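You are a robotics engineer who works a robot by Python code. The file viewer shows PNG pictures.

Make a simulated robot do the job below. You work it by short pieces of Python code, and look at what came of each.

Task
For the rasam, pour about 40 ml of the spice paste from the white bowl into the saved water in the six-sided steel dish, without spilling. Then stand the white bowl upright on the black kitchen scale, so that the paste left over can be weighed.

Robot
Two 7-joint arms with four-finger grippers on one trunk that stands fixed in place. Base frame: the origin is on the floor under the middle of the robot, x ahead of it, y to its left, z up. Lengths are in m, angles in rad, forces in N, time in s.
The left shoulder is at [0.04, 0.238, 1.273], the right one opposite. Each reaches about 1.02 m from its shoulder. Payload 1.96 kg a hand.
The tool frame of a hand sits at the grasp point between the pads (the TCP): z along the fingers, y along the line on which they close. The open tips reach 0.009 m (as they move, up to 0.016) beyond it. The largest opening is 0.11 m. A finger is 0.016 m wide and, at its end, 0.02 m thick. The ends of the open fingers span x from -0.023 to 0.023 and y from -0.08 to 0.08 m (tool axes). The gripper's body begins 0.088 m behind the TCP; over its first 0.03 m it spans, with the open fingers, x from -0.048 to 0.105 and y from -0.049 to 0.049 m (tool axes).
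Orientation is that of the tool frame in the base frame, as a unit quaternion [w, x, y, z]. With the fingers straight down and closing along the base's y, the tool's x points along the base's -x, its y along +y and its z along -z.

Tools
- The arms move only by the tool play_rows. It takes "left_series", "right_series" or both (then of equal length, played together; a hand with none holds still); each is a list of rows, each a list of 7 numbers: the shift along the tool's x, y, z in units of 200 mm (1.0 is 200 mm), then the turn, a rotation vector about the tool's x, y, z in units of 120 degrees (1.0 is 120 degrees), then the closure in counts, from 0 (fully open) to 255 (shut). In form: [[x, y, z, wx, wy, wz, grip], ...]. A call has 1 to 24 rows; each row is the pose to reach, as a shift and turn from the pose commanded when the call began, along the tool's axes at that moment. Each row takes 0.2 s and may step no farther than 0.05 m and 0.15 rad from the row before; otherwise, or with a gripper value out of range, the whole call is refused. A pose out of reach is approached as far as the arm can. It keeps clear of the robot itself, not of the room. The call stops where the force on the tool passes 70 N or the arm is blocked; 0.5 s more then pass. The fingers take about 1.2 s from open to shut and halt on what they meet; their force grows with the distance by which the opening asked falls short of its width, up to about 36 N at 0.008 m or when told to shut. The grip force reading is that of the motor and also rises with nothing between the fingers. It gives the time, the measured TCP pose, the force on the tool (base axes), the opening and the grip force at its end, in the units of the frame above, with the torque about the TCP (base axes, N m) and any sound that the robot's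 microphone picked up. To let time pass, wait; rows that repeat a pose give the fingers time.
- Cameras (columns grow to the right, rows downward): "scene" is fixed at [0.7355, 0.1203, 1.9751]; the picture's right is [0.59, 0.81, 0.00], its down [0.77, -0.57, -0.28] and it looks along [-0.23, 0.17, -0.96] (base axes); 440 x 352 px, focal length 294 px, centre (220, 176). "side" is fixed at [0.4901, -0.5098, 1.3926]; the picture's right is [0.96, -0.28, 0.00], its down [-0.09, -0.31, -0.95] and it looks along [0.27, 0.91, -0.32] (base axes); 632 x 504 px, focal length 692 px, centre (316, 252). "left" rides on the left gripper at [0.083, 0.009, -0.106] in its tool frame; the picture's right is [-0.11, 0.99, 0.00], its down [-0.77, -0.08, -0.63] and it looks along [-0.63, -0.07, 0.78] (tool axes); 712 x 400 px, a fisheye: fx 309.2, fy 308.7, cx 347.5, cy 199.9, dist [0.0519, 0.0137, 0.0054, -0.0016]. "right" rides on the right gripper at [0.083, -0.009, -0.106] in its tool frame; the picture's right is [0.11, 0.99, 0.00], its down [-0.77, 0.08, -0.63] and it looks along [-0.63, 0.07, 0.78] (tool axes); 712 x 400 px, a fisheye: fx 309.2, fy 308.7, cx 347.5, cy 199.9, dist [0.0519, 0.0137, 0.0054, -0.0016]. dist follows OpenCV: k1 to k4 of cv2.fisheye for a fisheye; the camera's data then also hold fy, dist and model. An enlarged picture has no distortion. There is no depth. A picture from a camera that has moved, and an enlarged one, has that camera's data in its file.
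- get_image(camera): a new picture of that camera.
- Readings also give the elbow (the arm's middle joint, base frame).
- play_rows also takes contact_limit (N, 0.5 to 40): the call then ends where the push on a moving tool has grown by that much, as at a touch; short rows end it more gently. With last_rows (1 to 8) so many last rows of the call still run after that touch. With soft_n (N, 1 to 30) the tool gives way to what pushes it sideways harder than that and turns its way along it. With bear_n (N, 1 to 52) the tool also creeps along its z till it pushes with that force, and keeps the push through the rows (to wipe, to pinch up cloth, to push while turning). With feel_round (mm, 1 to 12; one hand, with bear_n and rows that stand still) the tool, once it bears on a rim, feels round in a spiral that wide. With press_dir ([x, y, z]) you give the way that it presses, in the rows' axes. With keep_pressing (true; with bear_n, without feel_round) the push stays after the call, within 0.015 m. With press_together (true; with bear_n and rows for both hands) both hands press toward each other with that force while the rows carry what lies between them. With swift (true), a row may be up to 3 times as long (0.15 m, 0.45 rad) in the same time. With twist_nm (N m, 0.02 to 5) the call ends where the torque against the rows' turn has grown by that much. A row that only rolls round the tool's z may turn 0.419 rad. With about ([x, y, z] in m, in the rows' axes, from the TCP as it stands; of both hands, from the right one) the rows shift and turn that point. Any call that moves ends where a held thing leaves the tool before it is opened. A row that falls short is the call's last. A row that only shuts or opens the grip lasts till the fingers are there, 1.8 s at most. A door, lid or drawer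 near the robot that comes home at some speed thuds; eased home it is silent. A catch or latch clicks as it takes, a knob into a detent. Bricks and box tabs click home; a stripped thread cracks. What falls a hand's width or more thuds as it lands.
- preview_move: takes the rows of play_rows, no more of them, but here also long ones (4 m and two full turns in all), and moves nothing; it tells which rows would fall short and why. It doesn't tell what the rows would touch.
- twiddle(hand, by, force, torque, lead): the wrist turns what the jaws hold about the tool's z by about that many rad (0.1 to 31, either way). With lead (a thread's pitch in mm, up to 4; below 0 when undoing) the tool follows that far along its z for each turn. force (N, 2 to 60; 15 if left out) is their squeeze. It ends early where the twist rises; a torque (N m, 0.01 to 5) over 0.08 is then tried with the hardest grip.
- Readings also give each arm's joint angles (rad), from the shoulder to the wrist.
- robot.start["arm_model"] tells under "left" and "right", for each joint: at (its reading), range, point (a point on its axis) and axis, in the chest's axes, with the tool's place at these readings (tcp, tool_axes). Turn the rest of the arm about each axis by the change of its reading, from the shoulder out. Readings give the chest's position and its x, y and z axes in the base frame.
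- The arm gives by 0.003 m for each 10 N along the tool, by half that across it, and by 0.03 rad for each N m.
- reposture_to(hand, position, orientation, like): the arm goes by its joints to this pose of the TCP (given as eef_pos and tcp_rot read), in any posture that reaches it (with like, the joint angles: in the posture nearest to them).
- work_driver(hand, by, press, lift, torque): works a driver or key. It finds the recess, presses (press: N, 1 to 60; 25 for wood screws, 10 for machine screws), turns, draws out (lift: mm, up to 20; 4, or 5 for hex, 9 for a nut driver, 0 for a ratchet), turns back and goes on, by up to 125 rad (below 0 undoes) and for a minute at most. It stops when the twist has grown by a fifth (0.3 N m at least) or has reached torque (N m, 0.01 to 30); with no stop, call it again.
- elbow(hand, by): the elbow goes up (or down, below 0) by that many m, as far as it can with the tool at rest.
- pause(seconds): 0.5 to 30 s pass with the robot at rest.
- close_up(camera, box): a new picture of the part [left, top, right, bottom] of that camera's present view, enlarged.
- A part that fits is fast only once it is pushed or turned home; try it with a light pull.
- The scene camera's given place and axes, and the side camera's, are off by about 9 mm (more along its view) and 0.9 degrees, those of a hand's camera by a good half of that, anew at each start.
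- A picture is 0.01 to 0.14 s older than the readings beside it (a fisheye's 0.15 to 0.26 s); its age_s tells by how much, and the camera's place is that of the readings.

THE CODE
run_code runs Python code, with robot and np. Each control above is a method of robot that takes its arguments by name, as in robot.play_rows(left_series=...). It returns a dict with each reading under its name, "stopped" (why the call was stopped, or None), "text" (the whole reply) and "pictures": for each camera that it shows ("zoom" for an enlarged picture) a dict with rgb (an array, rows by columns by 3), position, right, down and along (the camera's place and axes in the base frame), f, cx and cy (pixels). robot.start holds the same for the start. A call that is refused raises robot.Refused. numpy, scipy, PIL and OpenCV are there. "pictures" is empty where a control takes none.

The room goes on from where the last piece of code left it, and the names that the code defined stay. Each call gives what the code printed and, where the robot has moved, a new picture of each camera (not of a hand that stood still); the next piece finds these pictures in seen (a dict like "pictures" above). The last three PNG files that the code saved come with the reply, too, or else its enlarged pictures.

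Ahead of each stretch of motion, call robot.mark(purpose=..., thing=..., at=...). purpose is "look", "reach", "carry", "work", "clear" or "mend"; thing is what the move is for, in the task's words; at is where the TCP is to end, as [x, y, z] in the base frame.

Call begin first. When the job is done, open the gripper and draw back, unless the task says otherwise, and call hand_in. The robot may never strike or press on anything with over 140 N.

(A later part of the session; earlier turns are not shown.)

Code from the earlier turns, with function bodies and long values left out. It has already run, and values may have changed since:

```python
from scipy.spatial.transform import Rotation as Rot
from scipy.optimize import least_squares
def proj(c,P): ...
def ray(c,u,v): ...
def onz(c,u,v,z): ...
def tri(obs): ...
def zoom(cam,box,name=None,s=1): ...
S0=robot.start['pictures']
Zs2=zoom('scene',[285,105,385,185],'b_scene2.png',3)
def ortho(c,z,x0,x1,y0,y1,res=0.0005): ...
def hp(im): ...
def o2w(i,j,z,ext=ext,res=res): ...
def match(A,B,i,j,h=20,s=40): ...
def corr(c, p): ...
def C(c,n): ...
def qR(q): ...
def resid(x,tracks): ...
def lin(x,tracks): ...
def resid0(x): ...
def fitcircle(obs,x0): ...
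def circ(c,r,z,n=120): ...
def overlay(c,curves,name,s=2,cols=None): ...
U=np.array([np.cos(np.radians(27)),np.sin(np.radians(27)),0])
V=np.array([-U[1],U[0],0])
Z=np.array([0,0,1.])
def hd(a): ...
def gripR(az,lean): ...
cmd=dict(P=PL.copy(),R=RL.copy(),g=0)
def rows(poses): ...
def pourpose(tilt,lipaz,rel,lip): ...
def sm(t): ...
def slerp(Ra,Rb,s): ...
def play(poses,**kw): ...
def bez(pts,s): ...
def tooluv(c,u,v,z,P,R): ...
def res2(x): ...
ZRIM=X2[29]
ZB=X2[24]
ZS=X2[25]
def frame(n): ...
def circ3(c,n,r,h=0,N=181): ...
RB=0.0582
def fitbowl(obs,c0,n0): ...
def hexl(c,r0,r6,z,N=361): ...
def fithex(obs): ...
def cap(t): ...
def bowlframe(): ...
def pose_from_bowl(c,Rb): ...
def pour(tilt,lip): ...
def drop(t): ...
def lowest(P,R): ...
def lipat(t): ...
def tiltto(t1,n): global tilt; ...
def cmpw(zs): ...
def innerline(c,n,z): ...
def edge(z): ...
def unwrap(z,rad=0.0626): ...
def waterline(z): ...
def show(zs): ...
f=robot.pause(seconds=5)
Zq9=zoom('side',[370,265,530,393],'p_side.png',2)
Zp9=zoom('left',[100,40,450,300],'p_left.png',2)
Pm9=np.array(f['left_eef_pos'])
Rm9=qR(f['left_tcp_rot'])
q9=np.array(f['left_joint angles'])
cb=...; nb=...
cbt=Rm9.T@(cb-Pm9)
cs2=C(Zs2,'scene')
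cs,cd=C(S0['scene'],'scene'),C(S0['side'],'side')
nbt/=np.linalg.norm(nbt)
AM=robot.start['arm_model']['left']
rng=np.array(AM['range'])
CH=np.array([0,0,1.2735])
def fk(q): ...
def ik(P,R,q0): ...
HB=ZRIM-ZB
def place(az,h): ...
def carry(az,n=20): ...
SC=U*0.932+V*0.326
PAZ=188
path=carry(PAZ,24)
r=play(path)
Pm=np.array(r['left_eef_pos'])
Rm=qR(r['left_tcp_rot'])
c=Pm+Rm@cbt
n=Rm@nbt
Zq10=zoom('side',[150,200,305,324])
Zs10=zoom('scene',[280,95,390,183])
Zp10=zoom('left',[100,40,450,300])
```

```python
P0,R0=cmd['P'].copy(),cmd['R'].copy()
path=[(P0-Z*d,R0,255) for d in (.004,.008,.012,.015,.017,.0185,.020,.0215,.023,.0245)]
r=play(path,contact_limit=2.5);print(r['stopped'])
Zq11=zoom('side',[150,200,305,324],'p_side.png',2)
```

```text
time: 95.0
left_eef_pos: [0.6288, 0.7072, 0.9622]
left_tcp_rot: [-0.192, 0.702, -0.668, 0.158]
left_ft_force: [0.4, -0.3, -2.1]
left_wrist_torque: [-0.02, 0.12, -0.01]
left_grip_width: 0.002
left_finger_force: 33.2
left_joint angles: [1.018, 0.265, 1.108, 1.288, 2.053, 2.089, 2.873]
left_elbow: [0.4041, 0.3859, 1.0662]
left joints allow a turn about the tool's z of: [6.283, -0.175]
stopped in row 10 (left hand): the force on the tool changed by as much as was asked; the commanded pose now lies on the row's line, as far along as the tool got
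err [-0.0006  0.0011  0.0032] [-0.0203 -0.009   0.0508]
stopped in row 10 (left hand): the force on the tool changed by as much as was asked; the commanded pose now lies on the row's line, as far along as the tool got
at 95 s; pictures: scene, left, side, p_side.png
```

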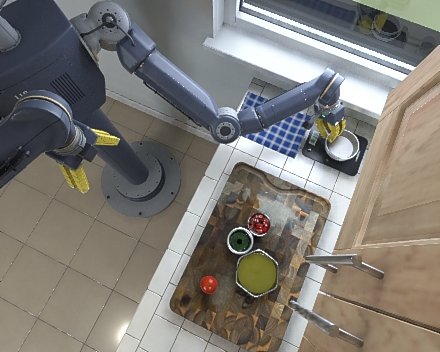

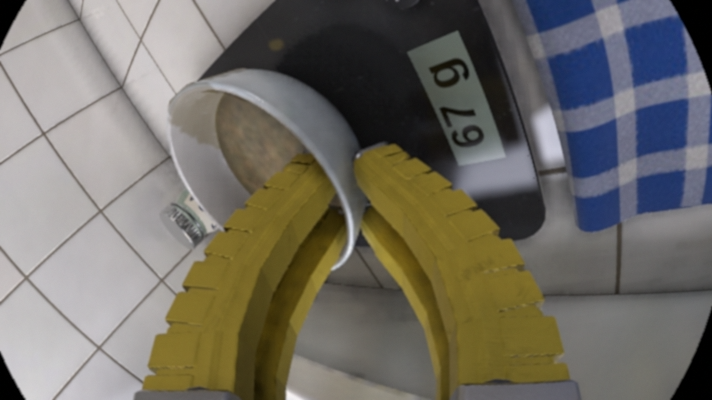

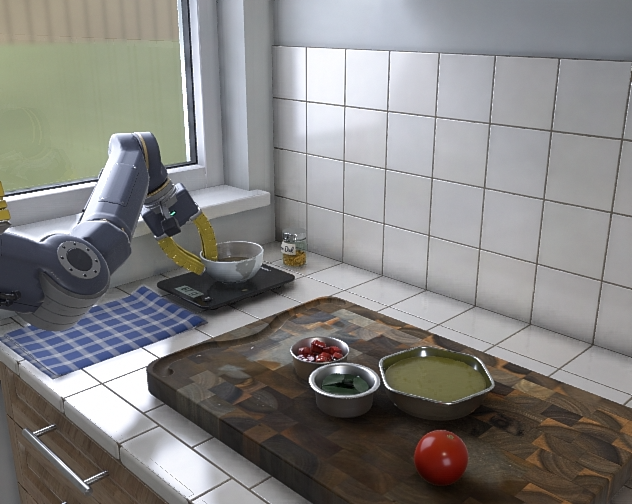

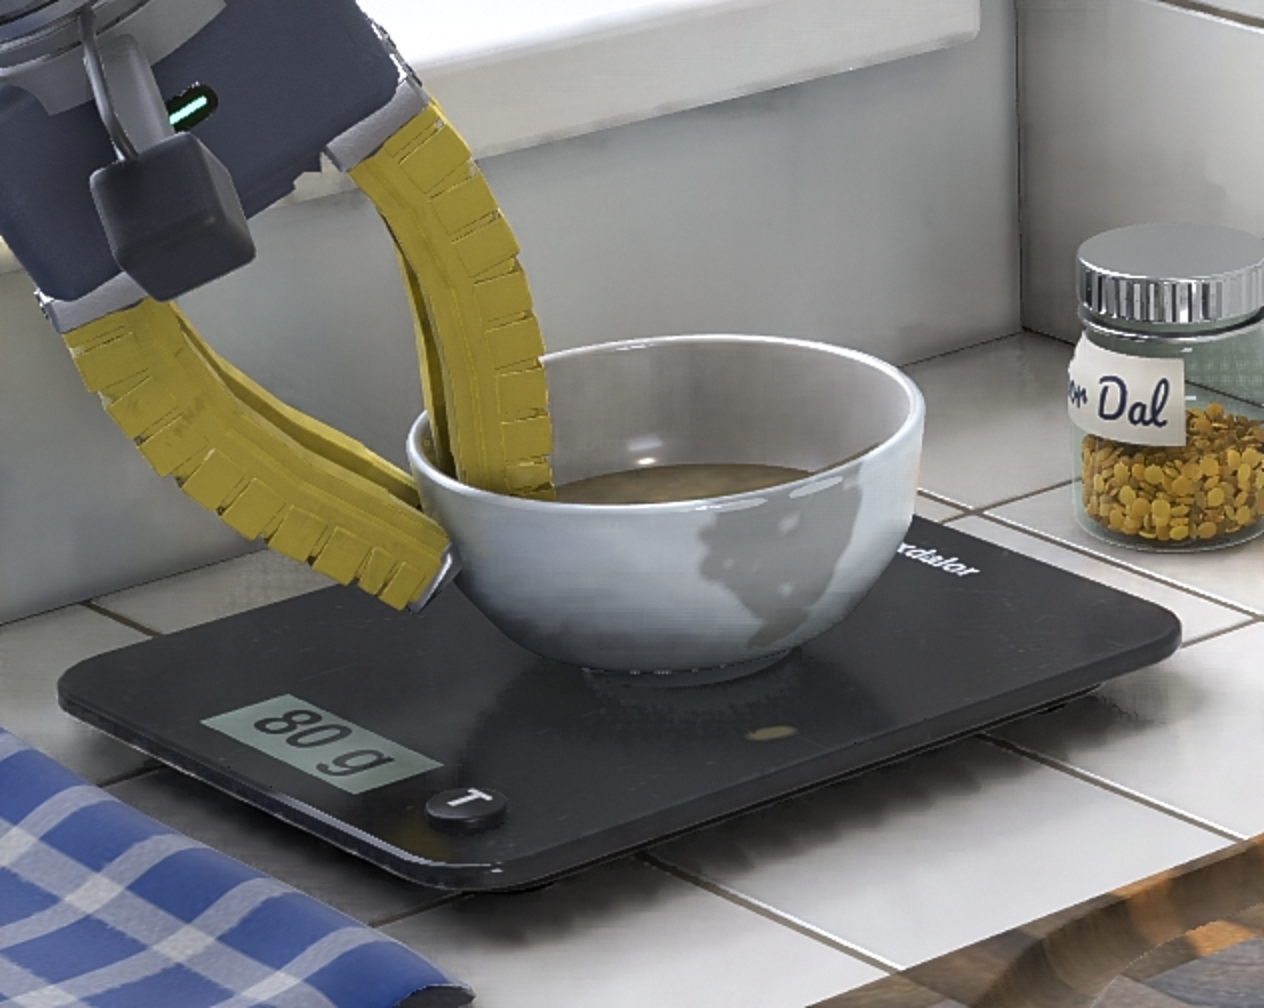

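```python
P0,R0=cmd['P'].copy(),cmd['R'].copy()
P1=P0+Z*0.16-U*0.13-V*0.04
robot.mark(purpose='clear',thing='white bowl',at=[float(a) for a in P1])
r=play([(P0,R0,188)])
n=12;path=[]
for i in range(1,n+1):
    P=bez([P0,P0+Z*.07+hd(PAZ)*.008,P0+Z*.13-U*.04-V*.01,P1],sm(i/n))
    path.append((P,R0,round(188*np.clip(1-(i-5)/6,0,1))))
print([(round(float((P-P0)@hd(PAZ)),3),round(float(P[2]-P0[2]),3)) for P,_,_ in path])
if r['left_grip_width']>0.024:
    r=play(path)
    f=robot.pause(seconds=2);print(f['left_mean force'])
zoom('side',[150,200,305,324],'p_side.png',2)
zoom('scene',[190,110,380,320],'p_scene.png',3)
zoom('side',[260,265,540,470],'p_side2.png',2);
```

```text
time: 96.0
left_eef_pos: [0.6289, 0.7073, 0.9624]
left_tcp_rot: [-0.192, 0.702, -0.668, 0.158]
left_ft_force: [-0.6, -1.0, 0.2]
left_mean force: [0.17, -0.18, -0.5]
left_wrist_torque: [-0.03, 0.03, -0.03]
left_grip_width: 0.0298
left_finger_force: 3.6
left_joint angles: [1.019, 0.265, 1.108, 1.288, 2.053, 2.089, 2.873]
left_elbow: [0.4041, 0.3859, 1.0662]
left joints allow a turn about the tool's z of: [6.283, -0.175]
err [0.0001 0.0001 0.0002] [0. 0. 0.]
[(0.0, 0.004), (0.002, 0.015), (0.005, 0.032), (0.01, 0.052), (0.019, 0.074), (0.03, 0.095), (0.044, 0.114), (0.061, 0.131), (0.078, 0.144), (0.094, 0.153), (0.106, 0.158), (0.11, 0.16)]
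time: 98.9
left_eef_pos: [0.5326, 0.6127, 1.1231]
left_tcp_rot: [-0.195, 0.701, -0.667, 0.161]
left_ft_force: [0.6, -0.5, 0.0]
left_wrist_torque: [-0.01, 0.0, 0.01]
left_grip_width: 0.1099
left_finger_force: 0.0
left_joint angles: [1.428, 0.012, 1.29, 1.862, 1.201, 2.477, 2.129]
left_elbow: [0.4803, 0.2769, 1.2193]
left joints allow a turn about the tool's z of: [5.411, -1.047]
err [0.0015 0.0002 0.0009] [ 0.0156 -0.5108 -0.0078]
[0.13, 0.06, 0.0]
at 101 s; pictures: scene, left, side, p_side.png, p_scene.png, p_side2.png
```

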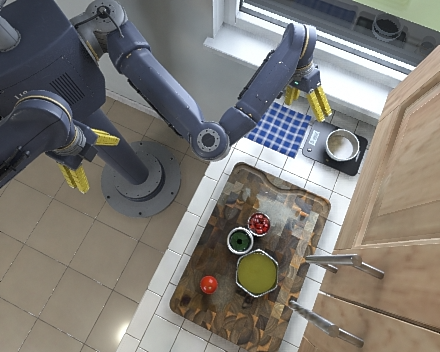

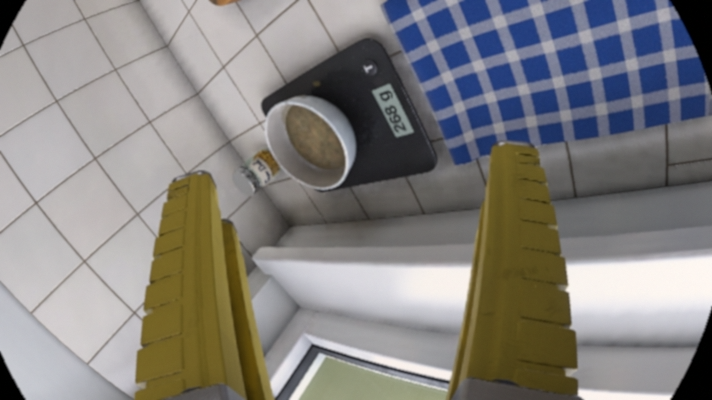

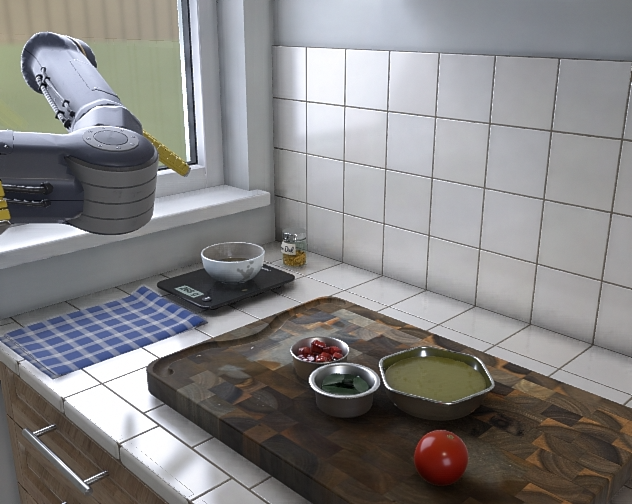

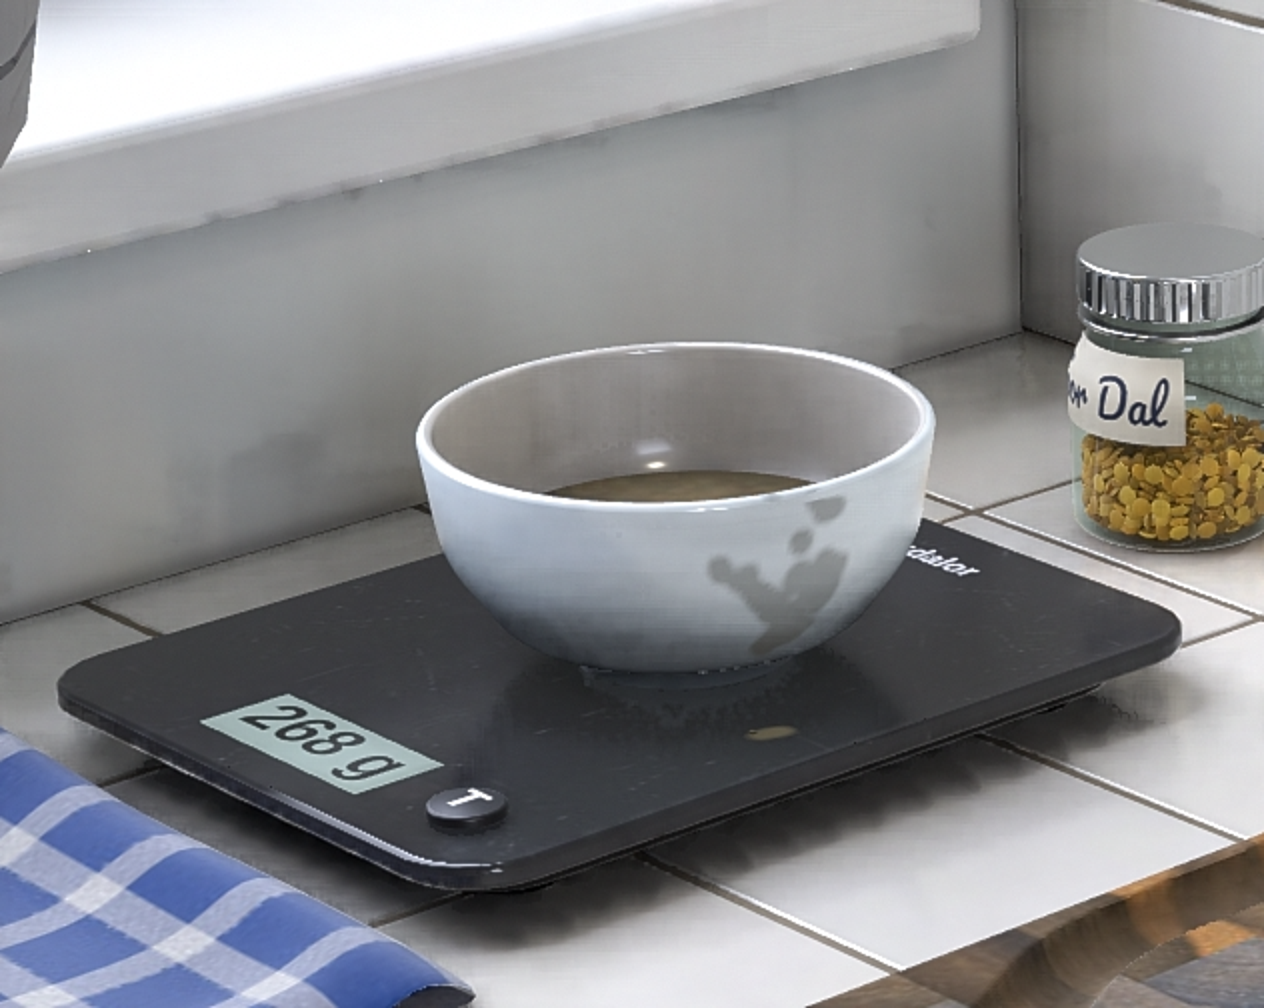

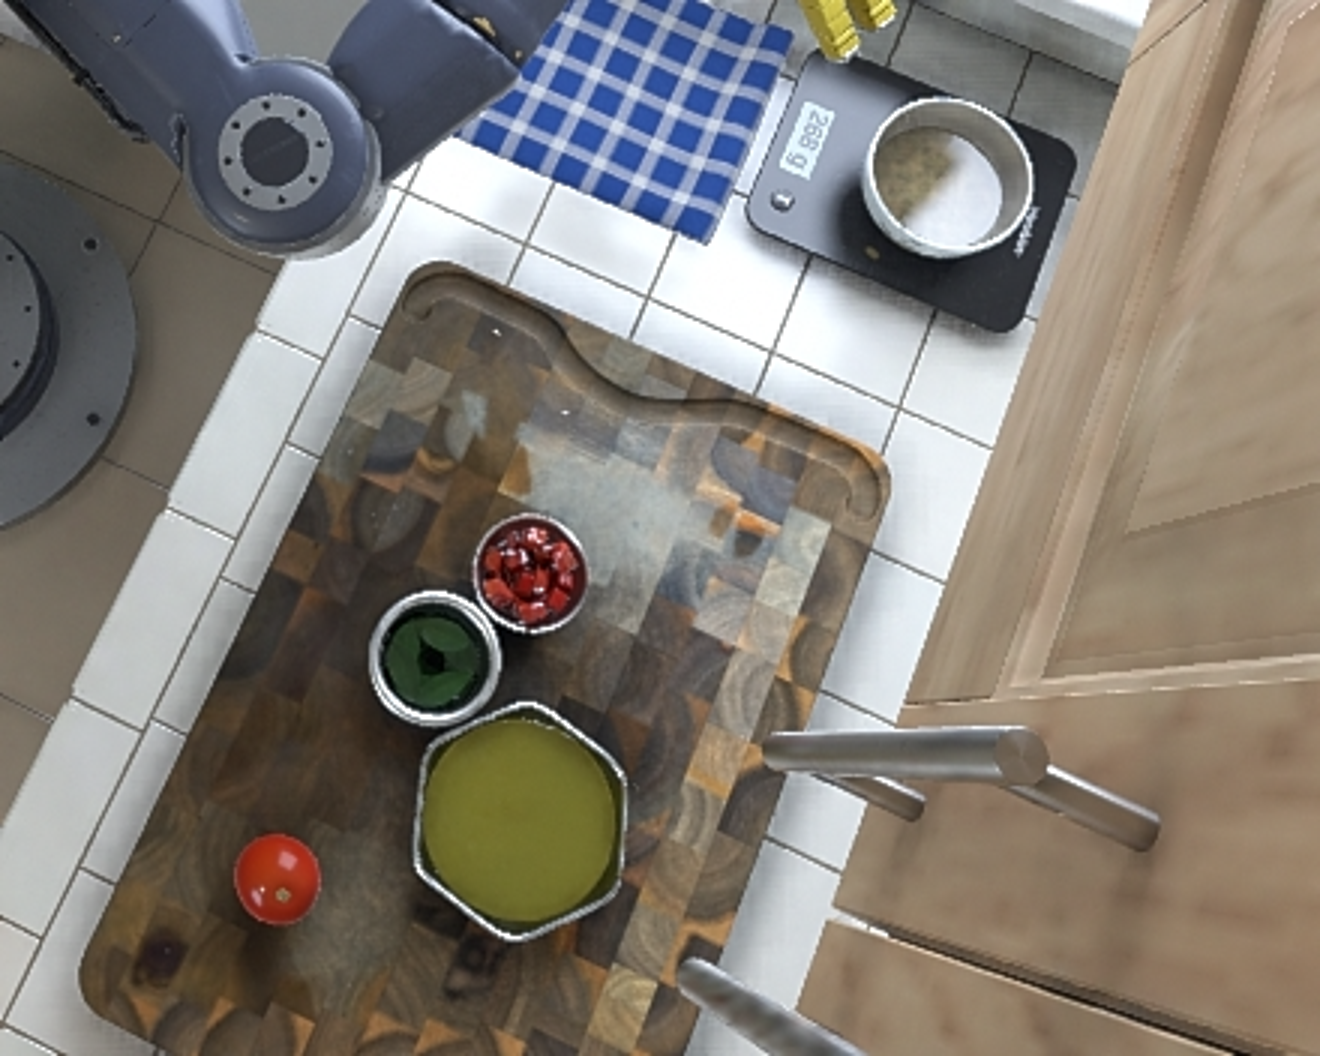

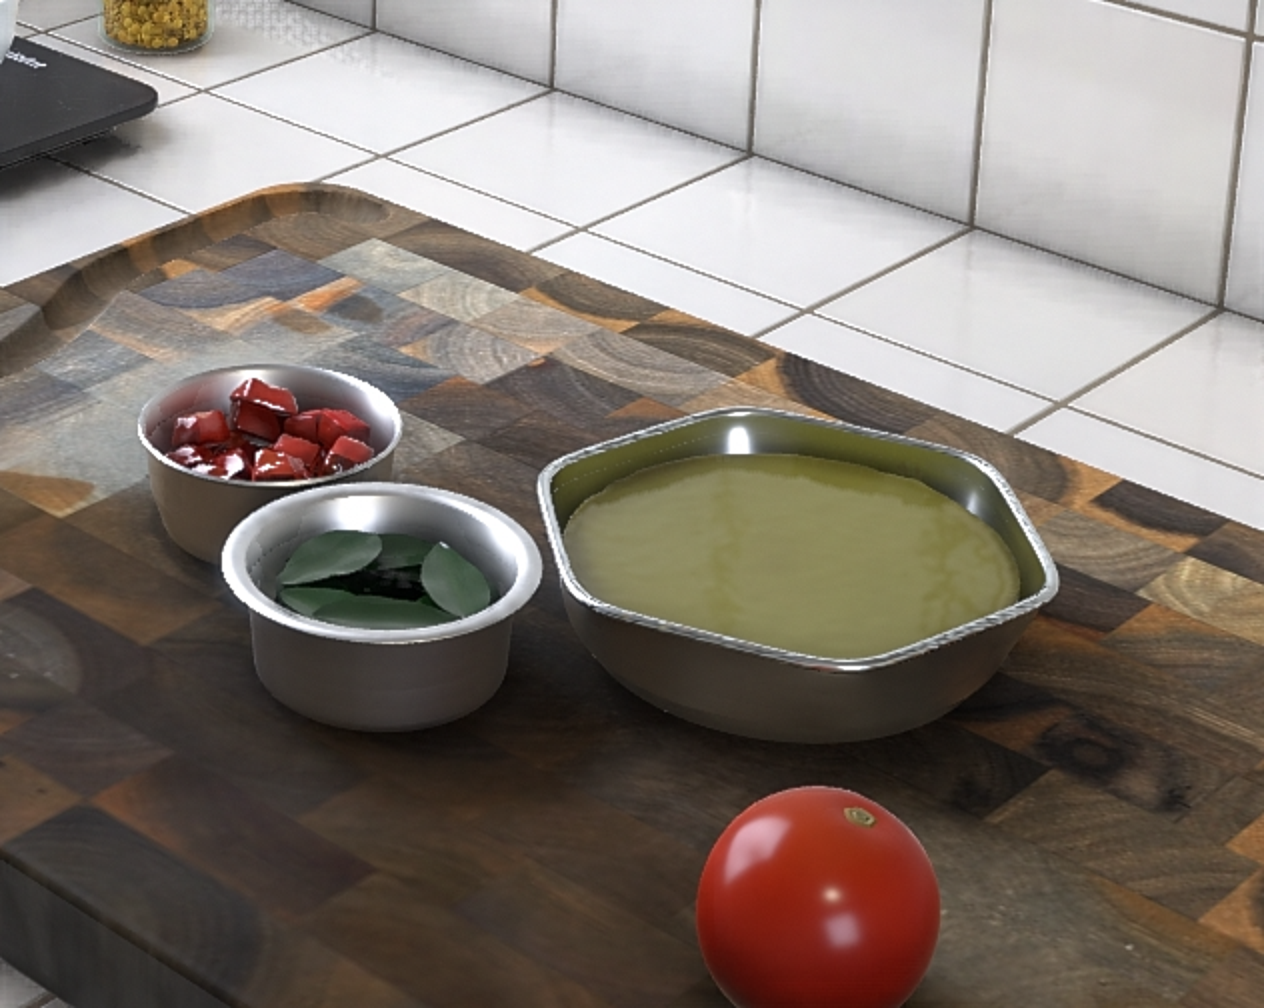

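Request:
hand_in()

```text
Handed in.
```

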